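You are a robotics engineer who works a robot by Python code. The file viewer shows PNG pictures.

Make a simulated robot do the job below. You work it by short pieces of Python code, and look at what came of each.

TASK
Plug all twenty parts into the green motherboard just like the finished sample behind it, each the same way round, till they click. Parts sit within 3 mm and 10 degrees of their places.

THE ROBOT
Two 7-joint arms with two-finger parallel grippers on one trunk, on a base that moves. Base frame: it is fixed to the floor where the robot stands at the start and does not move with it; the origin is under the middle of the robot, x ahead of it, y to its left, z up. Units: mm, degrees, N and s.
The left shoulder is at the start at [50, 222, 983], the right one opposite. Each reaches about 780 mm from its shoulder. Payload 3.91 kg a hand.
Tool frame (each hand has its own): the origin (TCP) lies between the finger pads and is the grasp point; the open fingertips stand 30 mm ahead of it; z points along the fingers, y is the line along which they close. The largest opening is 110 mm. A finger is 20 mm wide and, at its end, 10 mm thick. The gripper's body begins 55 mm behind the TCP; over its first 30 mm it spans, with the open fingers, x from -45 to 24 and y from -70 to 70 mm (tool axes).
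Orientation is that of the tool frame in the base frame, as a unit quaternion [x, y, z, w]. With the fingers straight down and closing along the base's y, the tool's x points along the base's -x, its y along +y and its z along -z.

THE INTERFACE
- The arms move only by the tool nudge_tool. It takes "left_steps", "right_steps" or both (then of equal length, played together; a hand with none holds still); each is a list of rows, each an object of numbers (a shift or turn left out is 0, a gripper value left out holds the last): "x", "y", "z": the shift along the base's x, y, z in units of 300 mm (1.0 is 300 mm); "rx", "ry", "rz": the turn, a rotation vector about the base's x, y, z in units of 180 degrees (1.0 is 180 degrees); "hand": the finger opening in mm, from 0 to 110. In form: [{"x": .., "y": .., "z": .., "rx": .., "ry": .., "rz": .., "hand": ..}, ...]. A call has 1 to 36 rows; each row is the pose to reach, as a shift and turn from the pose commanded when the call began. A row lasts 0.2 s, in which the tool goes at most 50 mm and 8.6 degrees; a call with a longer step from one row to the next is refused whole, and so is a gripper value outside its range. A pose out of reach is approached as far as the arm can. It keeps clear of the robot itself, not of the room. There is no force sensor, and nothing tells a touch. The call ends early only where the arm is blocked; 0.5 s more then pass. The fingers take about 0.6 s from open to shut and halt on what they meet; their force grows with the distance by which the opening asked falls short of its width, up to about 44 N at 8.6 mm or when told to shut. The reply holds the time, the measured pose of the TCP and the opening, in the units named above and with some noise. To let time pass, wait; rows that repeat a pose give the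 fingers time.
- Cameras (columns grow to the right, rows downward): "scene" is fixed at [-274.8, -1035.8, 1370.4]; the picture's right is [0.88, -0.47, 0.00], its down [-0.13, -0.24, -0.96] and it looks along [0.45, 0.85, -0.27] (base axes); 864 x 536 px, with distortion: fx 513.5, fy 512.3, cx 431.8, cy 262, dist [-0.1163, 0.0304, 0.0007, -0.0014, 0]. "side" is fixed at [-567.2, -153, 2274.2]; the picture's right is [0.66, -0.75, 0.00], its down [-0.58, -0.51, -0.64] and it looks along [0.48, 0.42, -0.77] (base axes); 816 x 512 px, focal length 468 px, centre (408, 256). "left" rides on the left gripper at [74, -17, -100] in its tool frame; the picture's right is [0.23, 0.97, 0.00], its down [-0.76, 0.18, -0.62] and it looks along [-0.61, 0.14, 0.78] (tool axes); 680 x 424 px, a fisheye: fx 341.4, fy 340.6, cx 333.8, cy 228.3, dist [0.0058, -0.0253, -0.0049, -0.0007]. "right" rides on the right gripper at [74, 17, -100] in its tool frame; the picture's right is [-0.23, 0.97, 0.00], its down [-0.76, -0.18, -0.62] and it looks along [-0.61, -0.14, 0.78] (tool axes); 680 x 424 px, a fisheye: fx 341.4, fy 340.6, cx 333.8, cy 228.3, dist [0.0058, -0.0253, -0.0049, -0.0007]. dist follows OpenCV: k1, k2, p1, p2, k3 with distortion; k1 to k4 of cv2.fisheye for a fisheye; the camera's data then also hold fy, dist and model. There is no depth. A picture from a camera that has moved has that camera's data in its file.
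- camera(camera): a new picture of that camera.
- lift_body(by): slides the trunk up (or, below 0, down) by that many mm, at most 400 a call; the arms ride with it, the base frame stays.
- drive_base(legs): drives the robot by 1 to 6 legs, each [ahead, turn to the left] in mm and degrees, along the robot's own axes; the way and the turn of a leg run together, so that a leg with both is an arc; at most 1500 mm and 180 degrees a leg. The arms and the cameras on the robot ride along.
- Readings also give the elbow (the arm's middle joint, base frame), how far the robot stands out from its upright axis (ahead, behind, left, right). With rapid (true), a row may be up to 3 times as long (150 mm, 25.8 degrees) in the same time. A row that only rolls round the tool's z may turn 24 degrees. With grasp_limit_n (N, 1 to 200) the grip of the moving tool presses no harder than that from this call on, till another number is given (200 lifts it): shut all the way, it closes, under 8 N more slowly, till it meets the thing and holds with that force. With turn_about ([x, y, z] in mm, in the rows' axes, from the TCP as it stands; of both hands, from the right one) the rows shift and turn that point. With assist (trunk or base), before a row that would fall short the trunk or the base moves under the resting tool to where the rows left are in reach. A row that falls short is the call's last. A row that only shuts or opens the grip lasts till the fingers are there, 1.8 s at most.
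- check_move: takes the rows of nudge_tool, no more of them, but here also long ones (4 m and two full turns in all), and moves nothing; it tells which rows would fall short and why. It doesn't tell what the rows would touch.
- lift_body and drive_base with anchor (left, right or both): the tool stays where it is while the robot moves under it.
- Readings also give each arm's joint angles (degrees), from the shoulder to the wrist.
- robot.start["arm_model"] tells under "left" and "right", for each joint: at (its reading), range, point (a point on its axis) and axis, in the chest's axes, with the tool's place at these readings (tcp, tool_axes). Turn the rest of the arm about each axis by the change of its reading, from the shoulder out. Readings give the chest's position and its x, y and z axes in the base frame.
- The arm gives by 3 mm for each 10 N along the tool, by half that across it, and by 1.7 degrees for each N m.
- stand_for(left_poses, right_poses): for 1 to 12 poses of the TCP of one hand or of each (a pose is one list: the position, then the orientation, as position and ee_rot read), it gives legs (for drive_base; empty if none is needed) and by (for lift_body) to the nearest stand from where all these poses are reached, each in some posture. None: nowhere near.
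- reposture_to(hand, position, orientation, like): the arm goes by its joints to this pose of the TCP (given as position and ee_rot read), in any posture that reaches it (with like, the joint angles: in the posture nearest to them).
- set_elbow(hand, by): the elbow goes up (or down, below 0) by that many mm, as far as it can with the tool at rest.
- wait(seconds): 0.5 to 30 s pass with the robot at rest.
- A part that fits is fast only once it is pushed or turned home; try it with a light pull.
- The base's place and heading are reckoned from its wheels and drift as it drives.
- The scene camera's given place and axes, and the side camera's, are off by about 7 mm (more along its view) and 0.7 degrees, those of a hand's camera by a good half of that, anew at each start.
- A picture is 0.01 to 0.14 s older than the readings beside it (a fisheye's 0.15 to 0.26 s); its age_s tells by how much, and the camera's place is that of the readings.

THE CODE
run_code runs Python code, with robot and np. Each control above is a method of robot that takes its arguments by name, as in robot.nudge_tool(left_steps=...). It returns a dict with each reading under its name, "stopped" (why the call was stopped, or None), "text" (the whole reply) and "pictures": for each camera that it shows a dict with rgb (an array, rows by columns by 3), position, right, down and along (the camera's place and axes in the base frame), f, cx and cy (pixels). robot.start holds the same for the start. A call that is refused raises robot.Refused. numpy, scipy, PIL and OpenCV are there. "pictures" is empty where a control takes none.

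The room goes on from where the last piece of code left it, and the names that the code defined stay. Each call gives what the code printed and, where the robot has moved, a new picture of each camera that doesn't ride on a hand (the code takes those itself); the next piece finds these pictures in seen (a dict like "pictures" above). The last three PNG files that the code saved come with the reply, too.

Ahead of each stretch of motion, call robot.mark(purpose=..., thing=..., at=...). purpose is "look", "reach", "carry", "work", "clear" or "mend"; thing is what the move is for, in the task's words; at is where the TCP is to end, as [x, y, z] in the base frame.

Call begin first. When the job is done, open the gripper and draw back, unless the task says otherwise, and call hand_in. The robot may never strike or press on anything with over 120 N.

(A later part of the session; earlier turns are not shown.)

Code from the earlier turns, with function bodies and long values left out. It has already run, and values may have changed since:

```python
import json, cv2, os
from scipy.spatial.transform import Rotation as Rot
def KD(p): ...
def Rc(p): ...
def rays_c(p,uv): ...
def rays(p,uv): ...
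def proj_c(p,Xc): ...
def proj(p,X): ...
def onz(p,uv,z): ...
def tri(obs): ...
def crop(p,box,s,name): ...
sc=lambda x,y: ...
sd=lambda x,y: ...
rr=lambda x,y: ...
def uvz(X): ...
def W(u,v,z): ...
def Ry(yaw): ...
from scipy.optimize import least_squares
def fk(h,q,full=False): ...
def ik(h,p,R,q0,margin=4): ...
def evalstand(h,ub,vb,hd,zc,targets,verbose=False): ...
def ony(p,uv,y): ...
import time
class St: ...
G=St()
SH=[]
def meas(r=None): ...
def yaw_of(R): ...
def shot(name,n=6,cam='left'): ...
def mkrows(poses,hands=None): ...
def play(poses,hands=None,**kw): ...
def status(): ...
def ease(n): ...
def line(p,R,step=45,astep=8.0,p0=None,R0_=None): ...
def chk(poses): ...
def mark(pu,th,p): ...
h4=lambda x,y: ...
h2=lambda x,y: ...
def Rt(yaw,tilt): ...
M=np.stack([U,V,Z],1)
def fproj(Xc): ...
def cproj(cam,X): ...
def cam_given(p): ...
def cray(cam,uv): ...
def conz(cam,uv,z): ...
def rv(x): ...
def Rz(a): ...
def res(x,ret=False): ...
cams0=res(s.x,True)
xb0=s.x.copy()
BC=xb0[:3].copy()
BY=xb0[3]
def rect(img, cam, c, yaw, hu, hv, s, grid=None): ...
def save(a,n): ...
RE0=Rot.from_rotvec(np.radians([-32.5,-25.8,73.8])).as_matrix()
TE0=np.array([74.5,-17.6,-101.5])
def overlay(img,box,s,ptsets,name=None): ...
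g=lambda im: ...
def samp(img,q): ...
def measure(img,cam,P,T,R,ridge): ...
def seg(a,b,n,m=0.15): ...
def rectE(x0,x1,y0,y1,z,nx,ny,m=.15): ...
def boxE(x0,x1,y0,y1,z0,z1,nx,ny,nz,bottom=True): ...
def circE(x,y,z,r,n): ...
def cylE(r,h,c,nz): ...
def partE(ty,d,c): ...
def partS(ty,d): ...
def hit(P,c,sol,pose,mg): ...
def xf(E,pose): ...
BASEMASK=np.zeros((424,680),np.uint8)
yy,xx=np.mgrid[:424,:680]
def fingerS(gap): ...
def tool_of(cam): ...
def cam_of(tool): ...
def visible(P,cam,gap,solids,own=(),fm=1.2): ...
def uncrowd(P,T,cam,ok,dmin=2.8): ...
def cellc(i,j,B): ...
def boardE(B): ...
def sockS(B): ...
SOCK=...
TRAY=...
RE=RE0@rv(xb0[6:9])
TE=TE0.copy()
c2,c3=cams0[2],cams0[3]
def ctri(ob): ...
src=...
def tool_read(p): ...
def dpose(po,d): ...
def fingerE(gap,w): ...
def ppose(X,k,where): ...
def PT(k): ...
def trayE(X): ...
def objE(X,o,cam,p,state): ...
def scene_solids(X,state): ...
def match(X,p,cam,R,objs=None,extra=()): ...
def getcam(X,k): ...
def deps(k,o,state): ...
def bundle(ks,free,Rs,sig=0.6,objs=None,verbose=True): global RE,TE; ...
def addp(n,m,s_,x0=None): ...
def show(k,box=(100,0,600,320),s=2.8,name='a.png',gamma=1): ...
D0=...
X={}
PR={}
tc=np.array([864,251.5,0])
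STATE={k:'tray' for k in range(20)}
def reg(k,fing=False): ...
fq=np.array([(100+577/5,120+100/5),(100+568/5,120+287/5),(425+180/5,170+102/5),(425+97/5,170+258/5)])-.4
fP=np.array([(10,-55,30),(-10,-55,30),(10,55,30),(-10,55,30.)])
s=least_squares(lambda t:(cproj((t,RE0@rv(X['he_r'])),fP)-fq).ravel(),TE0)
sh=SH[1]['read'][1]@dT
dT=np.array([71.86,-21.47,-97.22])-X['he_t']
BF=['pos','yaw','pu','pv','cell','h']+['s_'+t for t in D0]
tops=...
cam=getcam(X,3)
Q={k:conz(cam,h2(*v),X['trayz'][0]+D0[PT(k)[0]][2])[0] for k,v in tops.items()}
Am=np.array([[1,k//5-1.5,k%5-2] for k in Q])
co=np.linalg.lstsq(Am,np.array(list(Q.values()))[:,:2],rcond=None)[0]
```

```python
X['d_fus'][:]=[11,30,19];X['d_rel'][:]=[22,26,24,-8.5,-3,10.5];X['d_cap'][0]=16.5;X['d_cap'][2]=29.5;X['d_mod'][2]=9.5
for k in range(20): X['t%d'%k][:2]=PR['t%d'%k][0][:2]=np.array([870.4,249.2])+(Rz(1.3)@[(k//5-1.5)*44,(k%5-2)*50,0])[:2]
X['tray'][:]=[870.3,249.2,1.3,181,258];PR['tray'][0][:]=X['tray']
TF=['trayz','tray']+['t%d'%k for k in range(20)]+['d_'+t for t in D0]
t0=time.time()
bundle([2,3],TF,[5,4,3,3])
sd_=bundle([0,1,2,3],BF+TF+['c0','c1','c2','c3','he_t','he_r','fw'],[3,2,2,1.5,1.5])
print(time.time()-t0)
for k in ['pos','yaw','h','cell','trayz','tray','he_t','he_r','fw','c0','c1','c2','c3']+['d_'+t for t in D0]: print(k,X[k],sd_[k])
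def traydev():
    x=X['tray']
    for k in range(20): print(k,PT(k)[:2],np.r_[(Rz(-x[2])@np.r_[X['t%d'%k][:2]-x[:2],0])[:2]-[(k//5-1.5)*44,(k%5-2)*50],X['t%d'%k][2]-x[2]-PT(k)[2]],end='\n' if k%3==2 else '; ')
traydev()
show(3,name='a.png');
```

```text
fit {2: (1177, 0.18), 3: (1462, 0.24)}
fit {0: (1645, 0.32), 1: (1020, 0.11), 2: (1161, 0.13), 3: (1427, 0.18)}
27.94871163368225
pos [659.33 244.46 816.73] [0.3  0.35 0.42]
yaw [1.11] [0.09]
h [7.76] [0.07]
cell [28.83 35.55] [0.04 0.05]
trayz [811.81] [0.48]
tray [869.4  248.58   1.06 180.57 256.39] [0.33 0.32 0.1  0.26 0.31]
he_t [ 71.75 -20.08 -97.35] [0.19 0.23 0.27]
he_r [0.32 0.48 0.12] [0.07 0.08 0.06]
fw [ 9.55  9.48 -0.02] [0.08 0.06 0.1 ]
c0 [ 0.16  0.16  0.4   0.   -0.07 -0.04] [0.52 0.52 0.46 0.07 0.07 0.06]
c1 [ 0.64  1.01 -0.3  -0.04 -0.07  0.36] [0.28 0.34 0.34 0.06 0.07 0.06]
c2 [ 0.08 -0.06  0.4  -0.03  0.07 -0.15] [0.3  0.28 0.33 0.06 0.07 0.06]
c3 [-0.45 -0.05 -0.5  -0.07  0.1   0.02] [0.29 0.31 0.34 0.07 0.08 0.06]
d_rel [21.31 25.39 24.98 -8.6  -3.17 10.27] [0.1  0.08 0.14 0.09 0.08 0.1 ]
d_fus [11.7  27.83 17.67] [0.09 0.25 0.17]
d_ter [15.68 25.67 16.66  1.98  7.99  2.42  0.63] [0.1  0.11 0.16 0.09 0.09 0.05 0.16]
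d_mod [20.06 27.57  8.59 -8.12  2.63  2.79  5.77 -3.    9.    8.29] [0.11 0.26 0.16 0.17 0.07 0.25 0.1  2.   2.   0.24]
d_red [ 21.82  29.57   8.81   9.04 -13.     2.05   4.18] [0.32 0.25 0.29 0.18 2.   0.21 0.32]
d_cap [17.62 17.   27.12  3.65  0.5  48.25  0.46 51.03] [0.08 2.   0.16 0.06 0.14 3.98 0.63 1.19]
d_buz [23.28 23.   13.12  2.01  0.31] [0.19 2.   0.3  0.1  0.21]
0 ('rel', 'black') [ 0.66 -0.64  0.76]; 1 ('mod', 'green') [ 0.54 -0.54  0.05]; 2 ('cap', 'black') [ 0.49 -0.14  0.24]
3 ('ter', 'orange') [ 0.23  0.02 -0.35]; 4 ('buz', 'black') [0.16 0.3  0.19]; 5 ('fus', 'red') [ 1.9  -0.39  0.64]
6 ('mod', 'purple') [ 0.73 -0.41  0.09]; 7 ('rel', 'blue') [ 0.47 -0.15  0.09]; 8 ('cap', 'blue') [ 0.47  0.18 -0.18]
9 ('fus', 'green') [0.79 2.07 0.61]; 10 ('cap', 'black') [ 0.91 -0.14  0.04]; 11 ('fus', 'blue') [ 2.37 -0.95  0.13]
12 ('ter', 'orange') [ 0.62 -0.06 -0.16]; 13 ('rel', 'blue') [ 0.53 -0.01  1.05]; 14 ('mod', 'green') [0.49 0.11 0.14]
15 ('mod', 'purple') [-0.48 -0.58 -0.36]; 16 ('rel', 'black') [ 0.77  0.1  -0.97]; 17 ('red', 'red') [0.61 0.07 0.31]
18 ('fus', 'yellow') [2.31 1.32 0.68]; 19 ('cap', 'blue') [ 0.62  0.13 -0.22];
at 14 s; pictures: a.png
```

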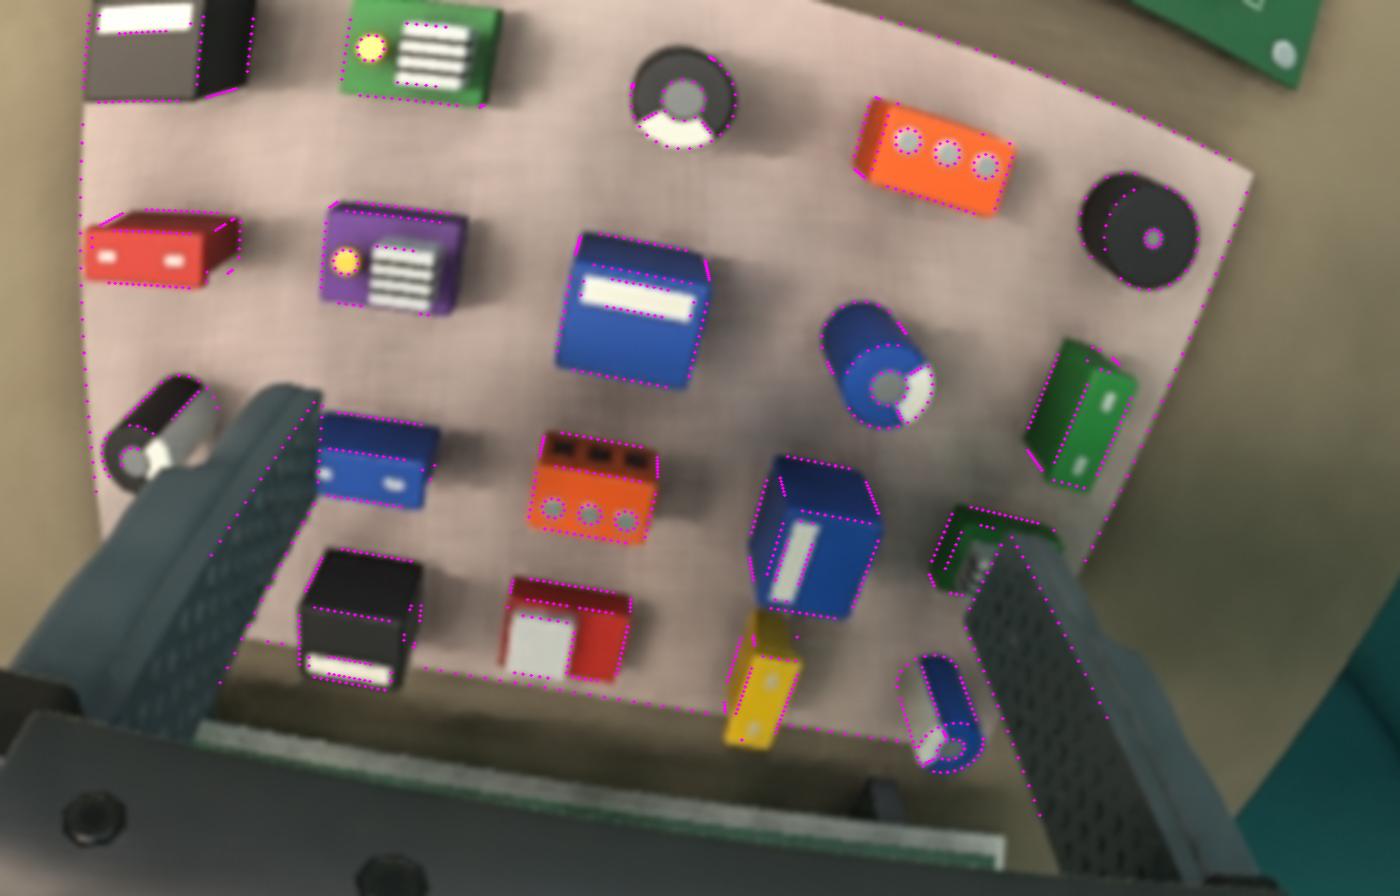

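```python
def zoom(k,P3,half=30,s=6,gamma=.7,pts=None,cam=None):
    cam=cam or getcam(X,k);c=cproj(cam,P3).ravel();box=(int(c[0]-half),int(c[1]-half),int(c[0]-half)+2*half,int(c[1]-half)+2*half)
    return overlay(255*(SH[k]['f32'].clip(0,255)/255)**gamma,box,s,[] if pts is None else [(cproj(cam,pts),(255,0,255),1.1)])
tp=lambda k,z=10:np.r_[X['t%d'%k][:2],X['trayz'][0]+z]
r1=np.hstack([zoom(3,tp(k),32,5) for k in (5,9,11,18)])
im=lambda k,x,y:overlay(255*(SH[k]['f32'].clip(0,255)/255)**.7,(x-32,y-32,x+32,y+32),5,[])
r2=np.hstack([zoom(2,tp(9),32,5),im(4,476,88),im(4,408,65),im(4,250,35)])
r3=np.hstack([zoom(3,tp(1),32,5),zoom(3,tp(17),32,5),im(4,460,148),im(4,160,158)])
save(np.vstack([r1,r2,r3]),'a.png')
```

```text
at 14 s; pictures: a.png
```

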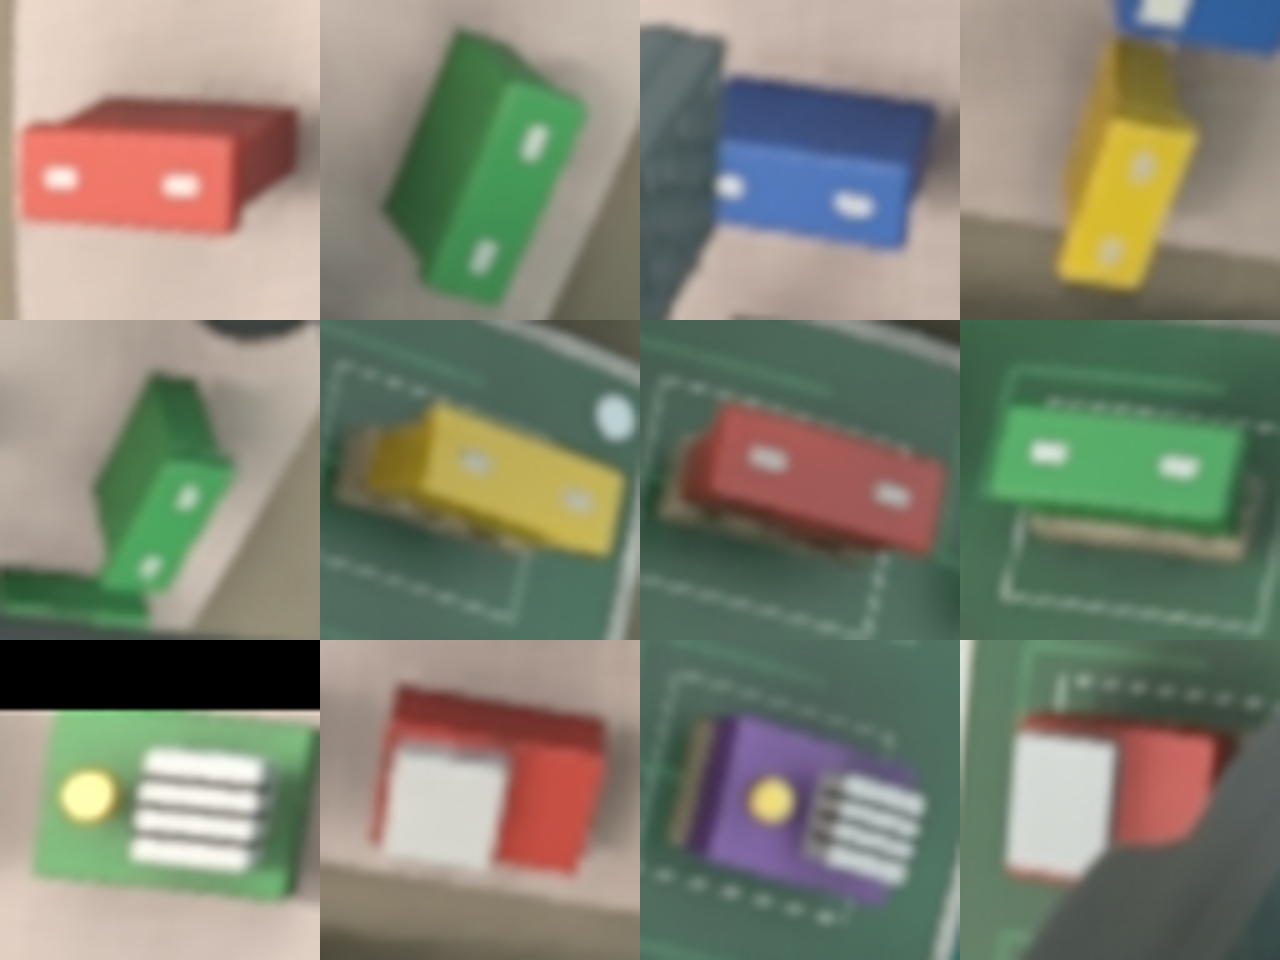

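```python
src=r'''
_partE0=partE;_partS0=partS
def partE(ty,d,c):
    if ty=='fus':
        hx,hy,h=d[0]/2,d[1]/2,d[2];bx,by=d[3]/2,d[4]/2
        return np.concatenate([rectE(-hx,hx,-hy,hy,h,5,12),rectE(-bx,bx,-by,by,0,4,11)]+[seg((x,y,0),(x,y,h-d[5]-3),6,.15) for x in(-bx,bx) for y in(-by,by)]+[seg((x,k*d[6]-1,h+.2),(x,k*d[6]+1,h+.2),2,0) for x in(-d[7],d[7]) for k in(-1,1)])
    E=_partE0(ty,d,c)
    if ty=='mod': E=np.r_[E,rectE(-d[6],d[6],d[7],d[8],d[2]+d[9],4,0,.1)]
    return E
def partS(ty,d):
    if ty=='fus': return [('b',np.array([-d[0]/2,-d[1]/2,d[2]-d[5]]),np.array([d[0]/2,d[1]/2,d[2]])),('b',np.array([-d[3]/2,-d[4]/2,0]),np.array([d[3]/2,d[4]/2,d[2]-d[5]]))]
    return _partS0(ty,d)
def ppose(X,k,where):
    if where=='tray':
        x=X['t%d'%k];g=X['tg'];Rg=Rz(g[3]);return (g[:3]+Rg@np.array([(k//5-1.5)*44+x[0],(k%5-2)*50+x[1],0]),Rg@Rz(x[2]+PT(k)[2]))
    i,j=divmod(where,5);x=X['p%d'%k];Rb=Rz(X['yaw'][0])
    return (X['pos']+Rb@(cellc(i,j,X)+[x[0],x[1],x[3]]),Rb@Rz(x[2]))
def deps(k,o,state):
    if o=='fing': return {'he_t','he_r','fw'}
    d={'he_t','he_r','c%d'%k}
    if o=='board': return d|{'pos','yaw','pu','pv','cell','h'}|{'s_'+t for t in D0}
    if o=='tray': return d|{'tray','trayz'}
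    return d|{'d_'+PT(o)[0]}|({'t%d'%o,'tg'} if state[o]=='tray' else {'p%d'%o,'pos','yaw','pu','pv'})
'''
open('lib3.py','w').write(src);exec(src)
addp('d_fus',[11.3,28,21,9,26,3,8,1],[1,1,2,1,1,.1,1,.3])
addp('tg',[870,248.5,811.8,1.1],10)
for k in range(20): addp('t%d'%k,[0,0,0],[.2,.2,.5])
TF=['trayz','tray','tg']+['t%d'%k for k in range(20)]+['d_'+t for t in D0]
bundle([2,3],TF,[3,3,2])
sd_=bundle([0,1,2,3],BF+TF+['c0','c1','c2','c3','he_t','he_r','fw'],[2,2,1.5,1.5])
for k in ['pos','yaw','trayz','tray','tg','he_t','he_r','fw']+['d_'+t for t in D0]: print(k,X[k])
print(np.array([X['t%d'%k] for k in range(20)]).T)
def pE(k,o): 
    cam=getcam(X,k);return objE(X,o,cam,SH[k],SH[k]['state'])[0][SH[k]['ms'][o][0]]
tp=lambda k,z=10:ppose(X,k,'tray')[0]+[0,0,z]
save(np.vstack([np.hstack([zoom(3,tp(k),32,5,pts=pE(3,k)) for k in ks]) for ks in((5,9,11,18),(6,17,13,8))]),'a.png')
```

```text
fit {2: (1175, 0.13), 3: (1451, 0.17)}
fit {0: (1501, 0.31), 1: (1020, 0.11), 2: (1170, 0.13), 3: (1443, 0.16)}
pos [659.37 244.27 816.7 ]
yaw [1.03]
trayz [811.6]
tray [869.66 248.07   1.02 180.73 256.86]
tg [869.52 247.99 812.71   1.06]
he_t [ 71.93 -19.9  -97.36]
he_r [0.28 0.4  0.16]
fw [9.55 9.49 0.01]
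d_rel [21.2  25.27 24.87 -8.63 -3.18 10.24]
d_fus [11.74 28.85 20.64  8.33 26.9   3.    8.    1.21]
d_ter [15.71 25.6  16.41  1.99  7.98  2.43  0.62]
d_mod [20.05 27.79  8.54 -8.27  2.63  2.73  5.75 -1.4  10.66  8.2 ]
d_red [ 21.85  29.51   8.69   9.06 -13.     2.07   4.2 ]
d_cap [17.57 17.   26.93  3.62  0.47 48.02  0.45 50.79]
d_buz [23.21 23.   12.95  1.99  0.32]
[[ 0.04 -0.02 -0.01 -0.1  -0.06 -0.    0.11 -0.07  0.01 -0.1   0.1  -0.02  0.05 -0.    0.03 -0.07  0.01 -0.03  0.03  0.08]
 [-0.09 -0.    0.04  0.03  0.07  0.14 -0.01 -0.04  0.09 -0.    0.09  0.03 -0.02 -0.12 -0.02  0.02  0.09 -0.02 -0.13 -0.13]
 [ 0.2  -0.02  0.05 -0.18 -0.    0.11 -0.01  0.04 -0.07  0.04 -0.03 -0.05 -0.1   0.37  0.02 -0.06 -0.36  0.07  0.09 -0.07]]
at 14 s; pictures: a.png
```

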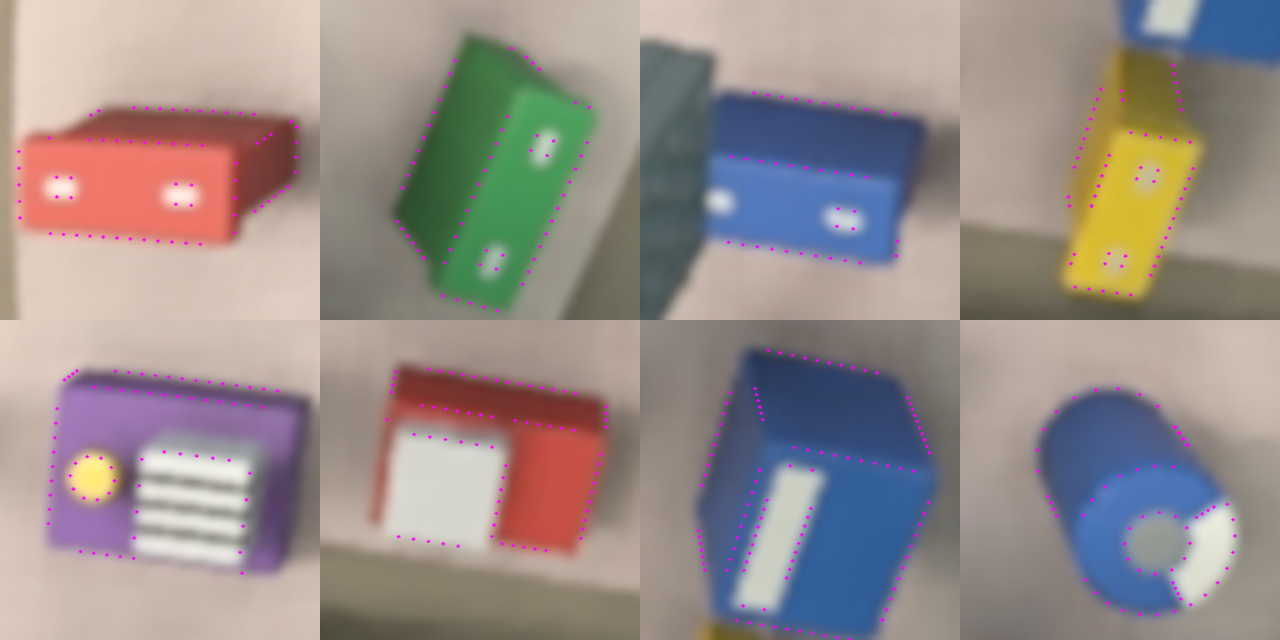

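```python
# finger outer profile on the plane x=+9.5 of the tool
def tplane(uv,x):
    d=rays_c(SH[0],uv)@RE.T;return TE+d*((x-TE[0])/d[:,0])[:,None]
L=lambda x,y:(100+x/5-.4,120+y/5-.4);Rr=lambda x,y:(425+(x-700)/5-.4,170+y/5-.4)
print(tplane([L(500,86),L(455,120),L(375,228),L(300,240),L(245,285),L(130,440),L(20,592)],9.5))
print(tplane([Rr(945,108),Rr(990,170),Rr(1045,283),Rr(1112,318),Rr(1180,430),Rr(1325,712)],9.5))
print('rail',tplane([h2(228,510),h2(1112,632)],24))
# sample board pose from its white outlines
cam=getcam(X,4)
ob=[((-88,-124,-7),(323,14)),((-88,124,-7),(1006,150))]
cs={(0,2):(655,112),(1,1):(480,205),(1,2):(635,232),(2,2):(608,357),(2,3):(748,378),(0,3):(803,141),(0,4):(930,180),(1,0):(350,192)}
Pm=np.array([[(i-1.5)*44,(j-2)*50,0] for i,j in cs]);qm=np.array([h2(*v) for v in cs.values()])
f=lambda x:(cproj(cam,Pm@(Rz(x[3])@rv([0,-x[4],0])).T+x[:3])-qm).ravel()
s=least_squares(f,[1040,250,910,1,52]);print(s.x,np.abs(s.fun).max())
SP=(s.x[:3],Rz(s.x[3])@rv([0,-s.x[4],0]))
for i,(hh,hx) in enumerate(((8+22,6),(8+18,8),(8+28,9),(8+26,11))):
    print(i,np.array([[(i-1.5)*44-hx,0,hh],[(i-1.5)*44+hx,0,hh]])@SP[1].T+SP[0])
print([ppose(X,k,'tray')[0] for k in (15,19,0,4)])
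```

```text
[[  9.5  -61.62  29.58]
 [  9.5  -62.99  22.26]
 [  9.5  -62.56   3.99]
 [  9.5  -67.22   0.84]
 [  9.5  -68.52  -5.83]
 [  9.5  -68.17 -23.92]
 [  9.5  -68.28 -38.11]]
[[  9.5   63.36  31.62]
 [  9.5   64.35  21.59]
 [  9.5   62.94   4.62]
 [  9.5   68.8    1.62]
 [  9.5   69.32 -11.99]
 [  9.5   69.21 -40.23]]
rail [[ 24.   -52.43 -55.68]
 [ 24.    50.37 -54.69]]
[1037.2   251.07  913.44    1.35   51.66] 2.795079410882238
0 [[969.02 249.46 875.59]
 [976.47 249.64 885.  ]]
1 [[ 998.21  250.15  906.05]
 [1008.13  250.39  918.6 ]]
2 [[1017.04  250.6   945.97]
 [1028.2   250.86  960.09]]
3 [[1044.66  251.25  977.67]
 [1058.3   251.57  994.93]]
[array([937.28, 149.24, 812.71]), array([933.75, 349.06, 812.71]), array([805.41, 146.7 , 812.71]), array([801.63, 346.82, 812.71])]
at 14 s; pictures: none, as the robot has not moved
```

```python
src=r'''
def getcam(X,k):
    global _TOOL
    p=SH[k];tl=dpose(p['read'],X['c%d'%k]);p['_tool']=tl;_TOOL=tl
    return (tl[0]+tl[1]@X['he_t'],tl[1]@RE0@rv(X['he_r']))
_ppose3=ppose;_deps3=deps
HB={}
def inhand(nm): x=X[nm];return (x[:3].copy(),rv(x[3:])@HB[nm])
def ppose(X,k,where):
    if isinstance(where,str) and where[0]=='h':
        t,R=inhand(where);return (_TOOL[0]+_TOOL[1]@t,_TOOL[1]@R)
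    return _ppose3(X,k,where)
def deps(k,o,state):
    if o in state and isinstance(state[o],str) and state[o][0]=='h': return {'he_t','he_r','d_'+PT(o)[0],state[o]}
    return _deps3(k,o,state)
RD=np.diag([-1.,1,-1])
def TR(yaw): return Rz(yaw)@RD
def cmd(): return uvz(G.p),M.T@G.R.as_matrix()
def tobase(po): return (M@po[0],Rot.from_matrix(M@po[1]))
def yawm(R): return np.degrees(np.arctan2(-R[1,0],-R[0,0]))
def wrapy(a): return (a+60)%360-60
def rvec(R): return np.degrees(Rot.from_matrix(R).as_rotvec())
def sstep(t): t=np.clip(t,0,1);return t*t*(3-2*t)
def travel(tg,zc0,zc1,bow=14,vmax=46,v0=5,v1=3):
    p0,Ra=cmd();p1,Rb=tg;zc0=max(zc0,p0[2]);zc1=max(zc1,p1[2])
    a=np.r_[p0[:2],zc0];b=np.r_[p1[:2],zc1];t=np.linspace(0,1,300)[:,None]
    up=np.array([0,0,bow if zc0>p0[2] else 0]);dn=np.array([0,0,bow])
    mid=(1-t)**3*a+3*t*(1-t)**2*(a+up)+3*t*t*(1-t)*(b+dn)+t**3*b
    l=np.linspace(0,1,60)[:,None];Pp=np.r_[p0+(a-p0)*l,mid,b+(p1-b)*l]
    h=np.linalg.norm(mid[:,:2]-a[:2],axis=1);h=h/max(h[-1],1e-6)
    f=np.r_[np.zeros(60),h,np.ones(60)]
    y0,y1=wrapy(yawm(Ra)),wrapy(yawm(Rb));T0=Ra@TR(y0).T;T1=Rb@TR(y1).T;dT=rvec(T1@T0.T)
    ang=f*np.hypot(abs(y1-y0),np.linalg.norm(dT))
    s=np.r_[0,np.cumsum(np.linalg.norm(np.diff(Pp,axis=0),axis=1))];sm=(s[1:]+s[:-1])/2
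    v=np.minimum(vmax,np.minimum(np.sqrt(v0**2+2*11*sm),np.sqrt(v1**2+2*7*(s[-1]-sm))))
    c=np.r_[0,np.cumsum(np.maximum(np.diff(s)/v,np.diff(ang)/8.3)+1e-9)];n=int(np.ceil(c[-1]))
    out=[]
    for ci in np.linspace(0,c[-1],n+1)[1:]:
        ff=np.interp(ci,c,f);out.append((np.array([np.interp(ci,c,Pp[:,i]) for i in range(3)]),rv(dT*ff)@T0@TR(y0+(y1-y0)*ff)))
    return out
def sdist(Pw,sol,po):
    o=(Pw-po[0])@po[1]
    if sol[0]=='b': d=np.maximum(sol[1]-o,o-sol[2])
    else: d=np.c_[np.hypot(o[:,0],o[:,1])-sol[1],np.maximum(sol[2]-o[:,2],o[:,2]-sol[3])]
    return np.linalg.norm(np.clip(d,0,None),axis=1)+np.minimum(d.max(1),0)
def boxpts(lo,hi,st=4):
    g=[np.linspace(a,b,max(2,int(np.ceil((b-a)/st))+1)) for a,b in zip(lo,hi)];return np.stack(np.meshgrid(*g),-1).reshape(-1,3)
def clearance(path,gaps,held=None,skip=()):
    sols=[(k,s_,ppose(X,k,w)) for k,w in STATE.items() if not(isinstance(w,str) and w[0]=='h') and k not in skip for s_ in partS(PT(k)[0],X['d_'+PT(k)[0]])]
    sols+=[('sample',('b',np.array([(i-1.5)*44-hx,-125,0]),np.array([(i-1.5)*44+hx,125,hh])),SP) for i,(hh,hx) in enumerate(((30,6),(26,10),(36,9),(34,11)))]
    best=(1e9,None,None);prev=cmd();prev=(prev[0]+OFF[0],prev[1])
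    for n,(po,gap) in enumerate(zip(path,gaps)):
        po=(po[0]+OFF[0],po[1])
        Pt=[boxpts((-10,k*gap/2 if k>0 else -gap/2-th,z0),(10,gap/2+th if k>0 else -gap/2,z1),5) for k in(-1,1) for th,z0,z1 in((10,5,30),(15,-10,5))]+[boxpts((-45,-70,-85),(24,70,-55),12),boxpts((55,-42,-125),(100,8,-78),15)]
        if held is not None:
            d=X['d_'+PT(held)[0]];t,R=inhand(STATE[held]);hy=d[0]/2 if PT(held)[0] in('cap','buz') else d[1]/2
            Pt.append(boxpts((-d[0]/2,-hy,-8),(d[0]/2,hy,4),5)@R.T+t)
        Pt=np.concatenate(Pt)
        for f in (1/3,2/3,1):
            Pw=(Pt@prev[1].T+prev[0])*(1-f)+(Pt@po[1].T+po[0])*f
            for k,s_,pp in sols:
                if k!='sample' and np.linalg.norm(pp[0][:2]-po[0][:2])>140: continue
                d=sdist(Pw,s_,pp).min()
                if d<best[0]: best=(round(float(d),1),k,n)
        prev=po
    return best
def go(path,hands=None,**kw):
    r=play([tobase(po) for po in path],hands,**kw)
    if r['stopped']: raise RuntimeError('stopped')
    return r
def reach_ok(path): return robot.check_move(left_steps=mkrows([tobase(po) for po in path]))['text']
def look(name,free=(),n=5,Rs=(3,2,1.5,1.2),fing=False):
    shot(name,n);k=len(SH)-1;reg(k,fing);p=SH[k]
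    bundle([k],['c%d'%k],Rs[:2],objs=['board','tray']+[o for o,w in STATE.items() if not(isinstance(w,str) and w[0]=='h')],verbose=False)
    sd=bundle([k],['c%d'%k]+list(free),Rs,verbose=False);getcam(X,k);tl=p['_tool'];c=cmd()
    p['off']=(tl[0]-c[0],rvec(tl[1]@c[1].T))
    rs=np.concatenate([np.abs(((cproj(getcam(X,k),objE(X,o,getcam(X,k),p,p['state'])[0][m[0]])-m[1])*m[2]).sum(1)) for o,m in p['ms'].items()])
    print('#%d %s t=%.1f'%(k,name,G.r['clock']),'tool',tl[0],'%.1f'%yawm(tl[1]),'off',*p['off'],'vs read',X['c%d'%k][:3],'n',len(rs),'med %.2f'%np.median(rs),'gap',p['gap'],'chest',p['chest'][2],'q4,q7',p['q'][3],p['q'][6])
    return k
def aim(po): return (po[0]-OFF[0],rv(-OFF[1])@po[1])
'''
open('lib4.py','w').write(src);exec(src)
for k in range(1,4):
    getcam(X,k);tl=SH[k]['_tool'];print(tl[0]-uvz(SH[k]['cp']),rvec(tl[1]@(M.T@SH[k]['cR'].as_matrix()).T),tl[0]-uvz(SH[k]['mp']),SH[k]['chest'])
OFF=[np.array([1.5,1.4,3.]),np.array([-.15,.2,-.1])]
k=12;pp=ppose(X,k,'tray');GY=X['tg'][3]
tg_=aim((pp[0]+[0,0,17+12+30],TR(GY)))
path=travel(tg_,0,885,bow=25);hands=[max(36,110-74*(i+1)/6) for i in range(len(path))]
print(len(path),np.array([p[0] for p in path]).round(0).tolist(),clearance(path,hands),reach_ok(path))
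```

```text
[1.54 1.6  1.72] [-0.14  0.1   0.23] [ 0.14  0.1  -0.38] [346.4, -150.1, 1218.3]
[1.4  0.53 2.32] [-0.18  0.21 -0.29] [-0.32 -0.23  0.82] [346.5, -150.3, 1216.6]
[0.87 1.22 4.35] [-0.16  0.31 -0.21] [-1.27 -0.06 -0.35] [347.8, -150.3, 1222.4]
8 [[949.0, 261.0, 987.0], [938.0, 258.0, 972.0], [923.0, 255.0, 950.0], [907.0, 251.0, 925.0], [896.0, 248.0, 904.0], [890.0, 247.0, 887.0], [890.0, 247.0, 875.0], [890.0, 247.0, 869.0]] (11.2, 11, 7) every row is in reach
at 14 s; pictures: scene, side
```

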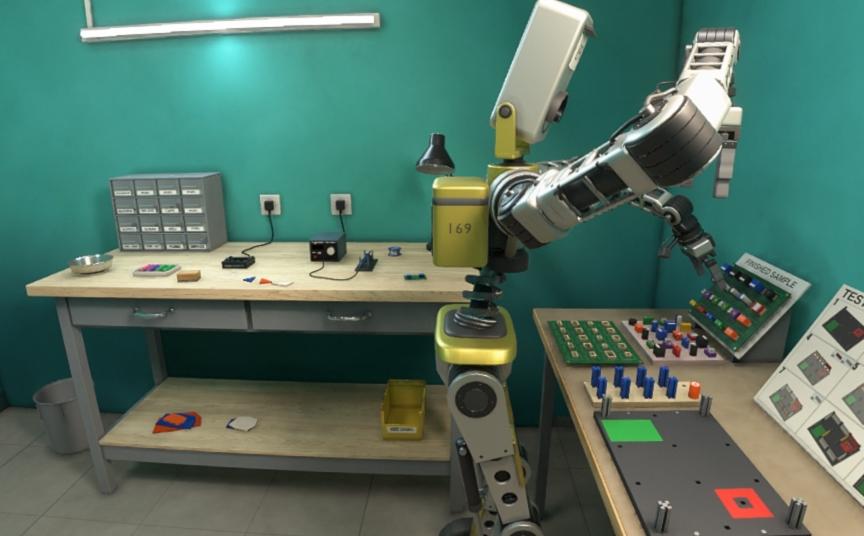

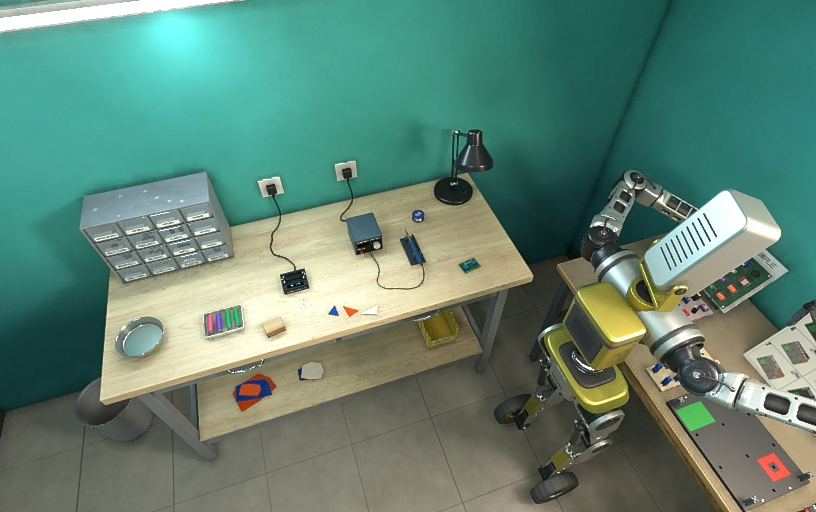

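```python
mark('reach','orange terminal block',M@(pp[0]+[0,0,33]))
go(path,hands)
kk=look('hov12',['t12'],fing=True);print(X['t12']);show(kk,(60,0,640,320),2.2);
```

```text
#5 hov12 t=16.3 tool [893.66 245.31 870.77] 1.1 off [ 3.59 -1.66  2.06] [ 0.08 -0.1  -0.02] vs read [1.62 0.07 0.28] n 1231 med 0.20 gap 35.9 chest 1218.8 q4,q7 72.4 -136.0
[ 0.03 -0.13  0.14]
at 16 s; pictures: scene, side, a.png
```

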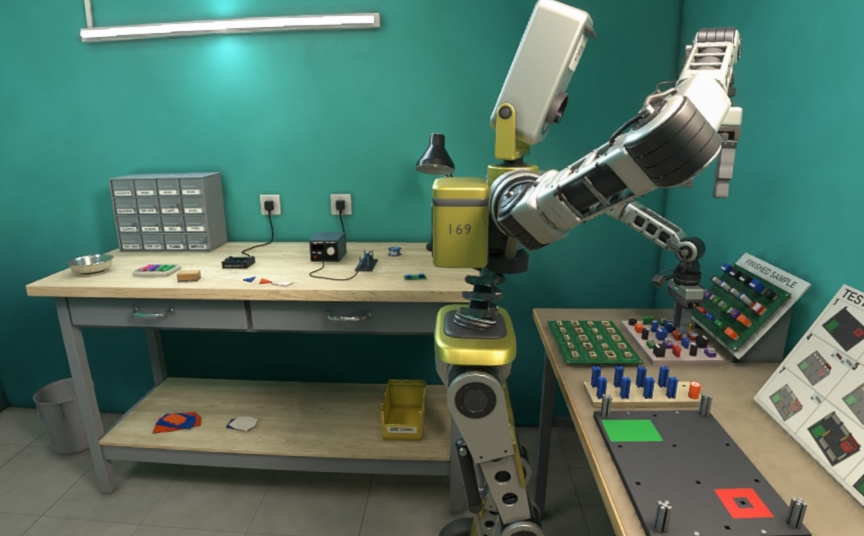

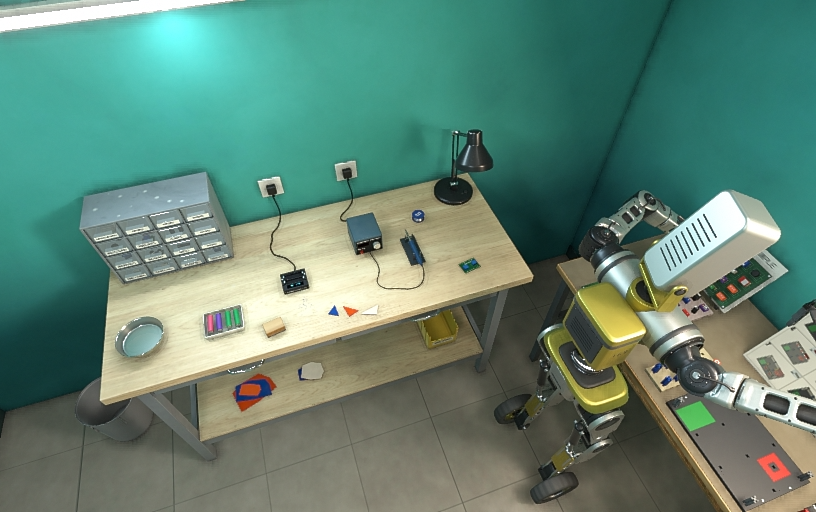

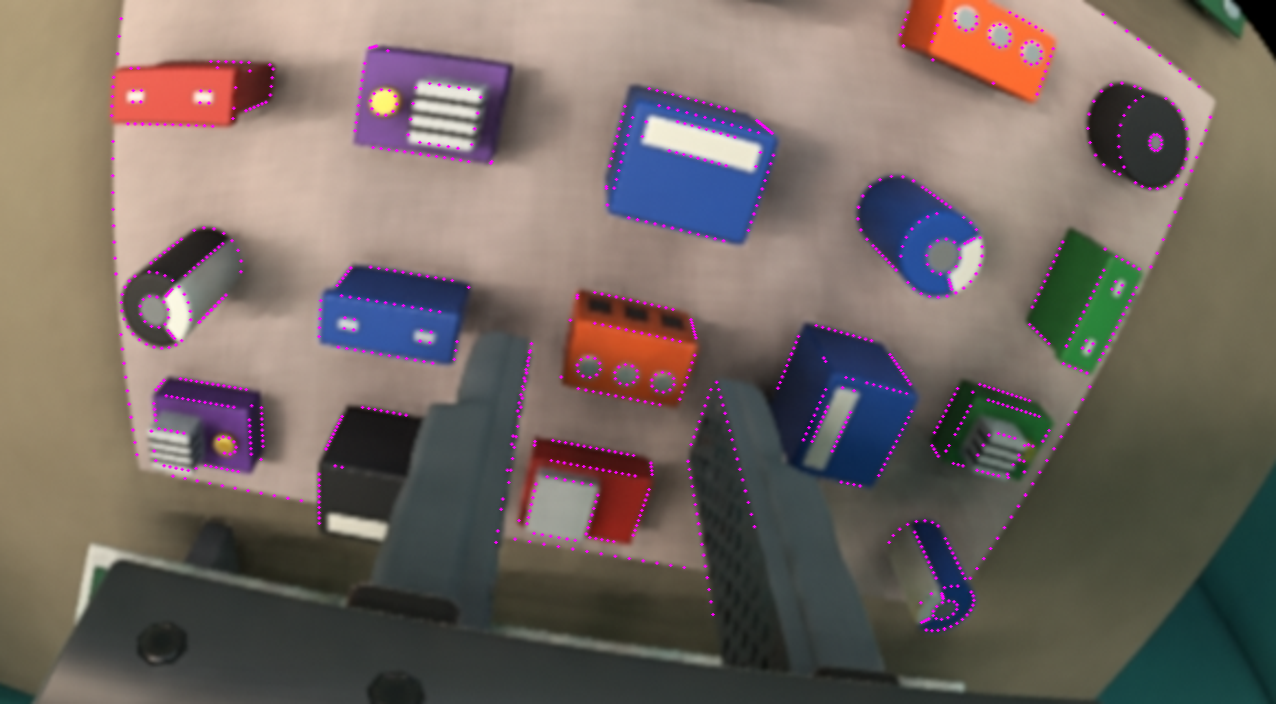

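```python
_match0=match
def match(X,p,cam,R,objs=None,extra=()):
    out=_match0(X,p,cam,R,objs,extra)
    if 'fing' in out:
        ii,q,n,w=out['fing'];E=fingerE(p['gap'],X['fw'])[ii]
        g=~((p['gap']<50)&(E[:,1]<0)&((E[:,0]<-9)|(E[:,2]>29.5)))
        out['fing']=(ii[g],q[g],n[g],w[g])
    return out
def glob(ks,extra=(),Rs=(2,1.5,1.5)):
    sd=bundle(ks,BF+TF+['c%d'%k for k in ks]+['he_t','he_r','fw']+list(extra),Rs)
    for k in ['pos','yaw','tg','he_t','he_r','fw']: print(k,X[k],sd[k])
    for k in ks: print(k,X['c%d'%k],end='; ')
    print()
glob([0,1,2,3,5])
for k in D0: print(k,X['d_'+k])
def offs(k):
    getcam(X,k);tl=SH[k]['_tool'];return [tl[0]-uvz(SH[k]['cp']),rvec(tl[1]@(M.T@SH[k]['cR'].as_matrix()).T)]
print(offs(5))
```

```text
fit {0: (1500, 0.31), 1: (1019, 0.11), 2: (1173, 0.13), 3: (1447, 0.16), 5: (1245, 0.16)}
pos [658.91 243.77 817.02] [0.31 0.34 0.35]
yaw [1.19] [0.08]
tg [868.97 248.05 812.96   1.2 ] [0.32 0.32 0.37 0.08]
he_t [ 71.95 -20.35 -97.69] [0.14 0.15 0.2 ]
he_r [0.28 0.53 0.04] [0.06 0.06 0.05]
fw [9.56 9.51 0.14] [0.08 0.06 0.06]
0 [-0.03 -0.09  0.19 -0.03 -0.03 -0.06]; 1 [ 0.39  0.48 -0.4  -0.05 -0.01  0.34]; 2 [-0.32 -0.43  0.38 -0.06  0.04 -0.18]; 3 [-1.22 -0.32 -0.42 -0.09  0.04 -0.05]; 5 [ 1.19  0.37  0.25 -0.08 -0.01 -0.04]; 
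rel [21.24 25.28 24.92 -8.58 -3.2  10.19]
fus [11.69 28.82 20.7   8.36 27.1   3.    8.    1.17]
ter [15.68 25.62 16.4   2.1   8.02  2.53  0.62]
mod [19.92 27.73  8.73 -8.17  2.64  2.68  5.91 -1.24 10.79  8.61]
red [ 21.86  29.52   8.76   9.01 -13.46   2.01   4.2 ]
cap [17.6  17.   26.9   3.64  0.6  47.56  0.53 50.54]
buz [23.27 23.   12.89  1.99  0.41]
[array([ 3.17, -1.35,  2.02]), array([ 0.06, -0.11, -0.04])]
at 16 s; pictures: none, as the robot has not moved
```

```python
OFF=offs(5);GY=X['tg'][3];pp=ppose(X,12,'tray')
def straight(tg,fr):
    p0,Ra=cmd();d=rvec(tg[1]@Ra.T)
    return [(np.r_[p0[:2]+(tg[0]-p0)[:2]*min(1,f*1.6),p0[2]+(tg[0][2]-p0[2])*f],rv(d*min(1,f*1.6))@Ra) for f in fr]
go(straight(aim((pp[0]+[0,0,33.5],TR(GY))),[.3,.7,.93,1]))
kk=look('at12',['t12'],fing=True)
def rel(k,kk):
    getcam(X,kk);tl=SH[kk]['_tool'];po=ppose(X,k,SH[kk]['state'][k]);return tl[1].T@(po[0]-tl[0]),tl[1].T@po[1]
t,R=rel(12,kk);print(t,rvec(R@RD.T));show(kk,(200,80,480,300),3);
```

```text
#6 at12 t=17.3 tool [887.54 250.53 845.87] 1.2 off [-0.31  0.73  1.43] [ 0.21  0.16 -0.06] vs read [-0.08 -0.27  0.87] n 636 med 0.39 gap 35.9 chest 1218.8 q4,q7 70.0 -137.4
[-3.41 -2.24 32.88] [ 0.16 -0.27 -0.06]
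at 17 s; pictures: scene, side, a.png
```

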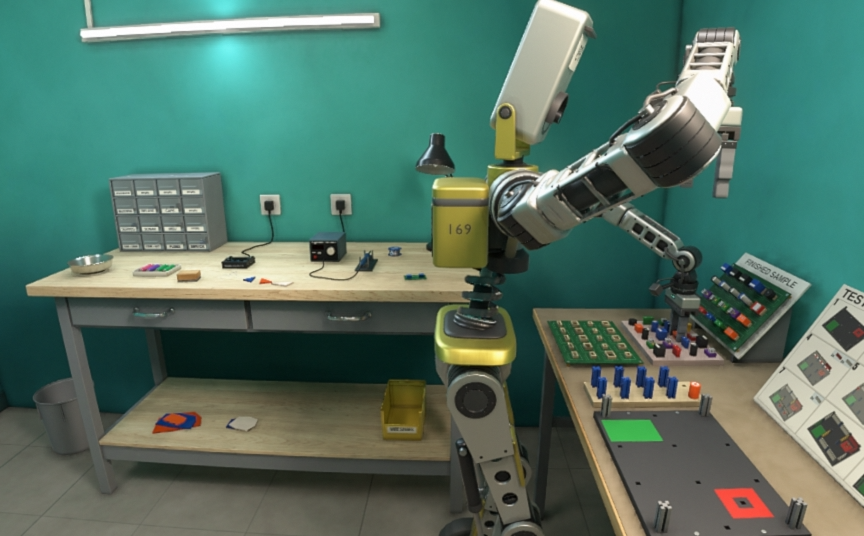

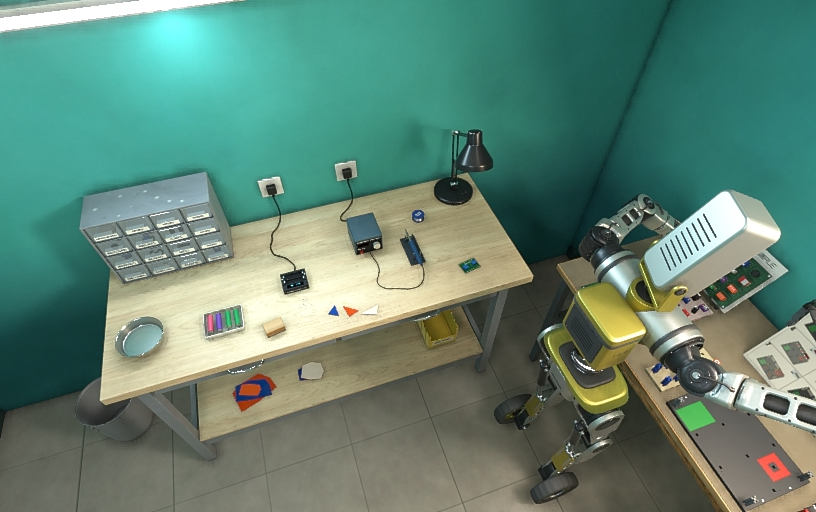

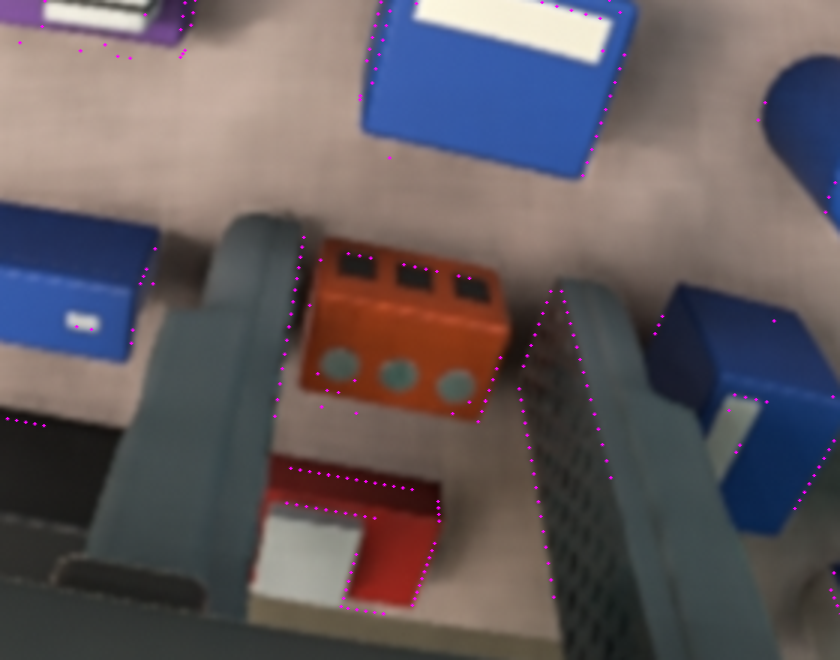

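```python
def coarse(k,rng=5):
    p=SH[k];X['c%d'%k][:]=0;cam=getcam(X,k);st={o:w for o,w in p['state'].items() if w is not None}
    sol=scene_solids(X,st);PP=[];TT=[];RDG=[]
    for o in ['board','tray']+[o for o,w in st.items() if not(isinstance(w,str) and w[0]=='h')]:
        P_,T_=objE(X,o,cam,p,st);ok=visible(P_,cam,p['gap'],[],fm=4)
        if not ok.any(): continue
        ii=np.where(ok)[0];ok[ii]=visible(P_[ii],cam,None,[s_ for q,v in sol.items() if q!=o for s_ in v],sol.get(o,()))
        PP.append(P_[ok]);TT.append(T_[ok]);RDG.append(boardE(X)[1][ok] if o=='board' else np.zeros(ok.sum(),bool))
    P_=np.concatenate(PP);T_=np.concatenate(TT);rd=np.concatenate(RDG)
    q=cproj(cam,P_);t=cproj(cam,P_+.1*T_)-q;t/=np.linalg.norm(t,axis=1)[:,None]+1e-9;n=np.c_[-t[:,1],t[:,0]]
    Jn=np.stack([((cproj((cam[0]+e*.1,cam[1]),P_)-q)*n).sum(1)/.1 for e in np.eye(3)],1)
    s=np.arange(-60,61)*.5;tt=np.array([-1.5,0,1.5])
    pr=samp(p['f32'],q[:,None,None]+n[:,None,None]*s[None,:,None,None]+t[:,None,None]*tt[None,None,:,None]).mean(2)
    L=pr[...,0]*.6+pr[...,2]*.4
    g=np.where(rd[:,None],np.clip(2*L[:,4:-4]-L[:,:-8]-L[:,8:],0,None),np.linalg.norm(pr[:,6:-2]-pr[:,2:-6],axis=2));g=np.sqrt(np.minimum(g,90))
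    a=np.arange(-rng,rng+.01,.5);Dd=np.stack(np.meshgrid(a,a,np.arange(-4,4.01,.5)),-1).reshape(-1,3)
    idx=np.clip(np.round(Dd@Jn.T*2).astype(int)+56,0,112);sc_=g[np.arange(len(g))[None],idx].mean(1)
    X['c%d'%k][:3]=Dd[sc_.argmax()]
def refit(k,free=(),Rs=(2.5,2,1.5,1.2),quiet=False):
    p=SH[k];coarse(k);PR['c%d'%k][1][:3]=1.2
    bundle([k],['c%d'%k],Rs[:1],objs=['board','tray']+[o for o,w in p['state'].items() if w is not None and not(isinstance(w,str) and w[0]=='h')],verbose=False)
    sd=bundle([k],['c%d'%k]+list(free),Rs,verbose=False);cam=getcam(X,k);tl=p['_tool'];p['off']=offs(k)
    rs=np.concatenate([np.abs(((cproj(cam,objE(X,o,cam,p,p['state'])[0][m[0]])-m[1])*m[2]).sum(1)) for o,m in p['ms'].items()]);p['med']=np.median(rs);p['sd']=sd
    if not quiet: print('#%d %s t=%.1f'%(k,p['name'],G.r['clock']),tl[0],'%.1f'%yawm(tl[1]),'off',*p['off'],'vs read',tl[0]-uvz(p['mp']),'n',len(rs),'med %.2f'%np.median(rs),'gap',p['gap'],'ch',p['chest'][2])
def look(name,free=(),n=5,fing=False):
    shot(name,n);k=len(SH)-1;reg(k,fing);refit(k,free);return k
X['t12'][:]=0;refit(6,['t12'])
t,R=rel(12,6);print(t,rvec(R@RD.T));show(6,(200,80,480,300),3)
for k in (1,2,3,5,6):
    p=SH[k];getcam(X,k);c,Rr=cam_given(p);print(k,'read-cmd',uvz(p['mp']-p['cp']),'cam-cmd',c-(Rr@RE0.T)@TE0-uvz(p['cp']),'vis-cmd',offs(k)[0],p['q'])
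```

```text
#6 at12 t=17.3 [889.78 250.51 845.98] 1.1 off [1.94 0.72 1.54] [ 0.22  0.03 -0.16] vs read [ 2.37 -1.19  1.38] n 1198 med 0.21 gap 35.9 ch 1218.8
[-1.25 -2.16 33.01] [ 0.16 -0.13 -0.15]
1 read-cmd [1.4 1.5 2.1] cam-cmd [0.06 0.05 2.11] vis-cmd [1.14 1.24 1.72] [86.3, 59.2, -117.3, 136.3, -114.2, 70.9, -99.4]
2 read-cmd [1.71 0.76 1.5 ] cam-cmd [1.   1.03 2.29] vis-cmd [1.03 0.47 2.28] [89.2, 50.6, -113.4, 115.3, -101.0, 68.6, -114.2]
3 read-cmd [2.13 1.28 4.7 ] cam-cmd [1.23 2.25 4.77] vis-cmd [0.42 1.42 4.29] [86.8, 37.7, -108.6, 85.5, -90.7, 69.5, -132.7]
5 read-cmd [ 2.32 -1.61  1.79] cam-cmd [ 1.66 -1.8   1.8 ] vis-cmd [ 3.17 -1.35  2.02] [82.1, 30.1, -108.7, 72.4, -90.3, 66.3, -136.0]
6 read-cmd [-0.43  1.91  0.16] cam-cmd [0.08 0.24 1.05] vis-cmd [1.94 0.72 1.54] [79.1, 29.5, -109.2, 70.0, -90.9, 64.1, -137.4]
at 17 s; pictures: a.png
```

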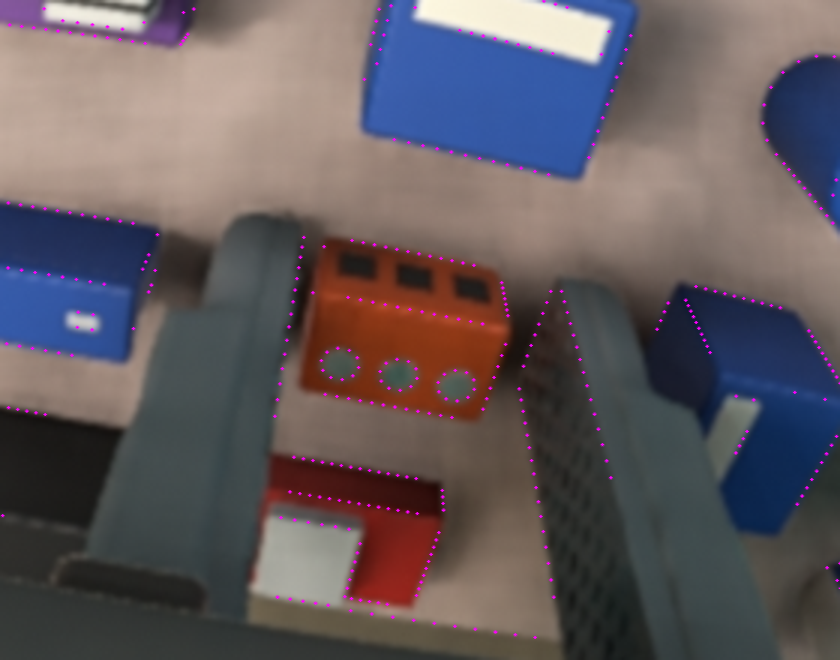

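```python
OFF=offs(6);tgt=(ppose(X,12,'tray')[0]+[0,0,33.3],TR(GY))
go([aim(tgt)],[32])
kk=look('at12b',['t12'],fing=True);t,R=rel(12,kk);print(t,rvec(R@RD.T))
p=SH[kk];c,Rr=cam_given(p);print('read-cmd',uvz(p['mp']-p['cp']),'cam-cmd',c-(Rr@RE0.T)@TE0-uvz(p['cp']),p['q'])
```

```text
#7 at12b t=18.1 [890.91 248.88 845.5 ] 1.1 off [1.86 1.12 0.78] [-0.11  0.14 -0.22] vs read [ 1.81  1.53 -0.4 ] n 1212 med 0.20 gap 31.9 ch 1218.7
[-0.13 -0.24 32.54] [-0.33 -0.12 -0.12]
read-cmd [ 0.05 -0.4   1.18] cam-cmd [1.53 0.97 0.81] [79.0, 29.3, -108.8, 69.5, -90.6, 64.0, -137.7]
at 18 s; pictures: scene, side
```

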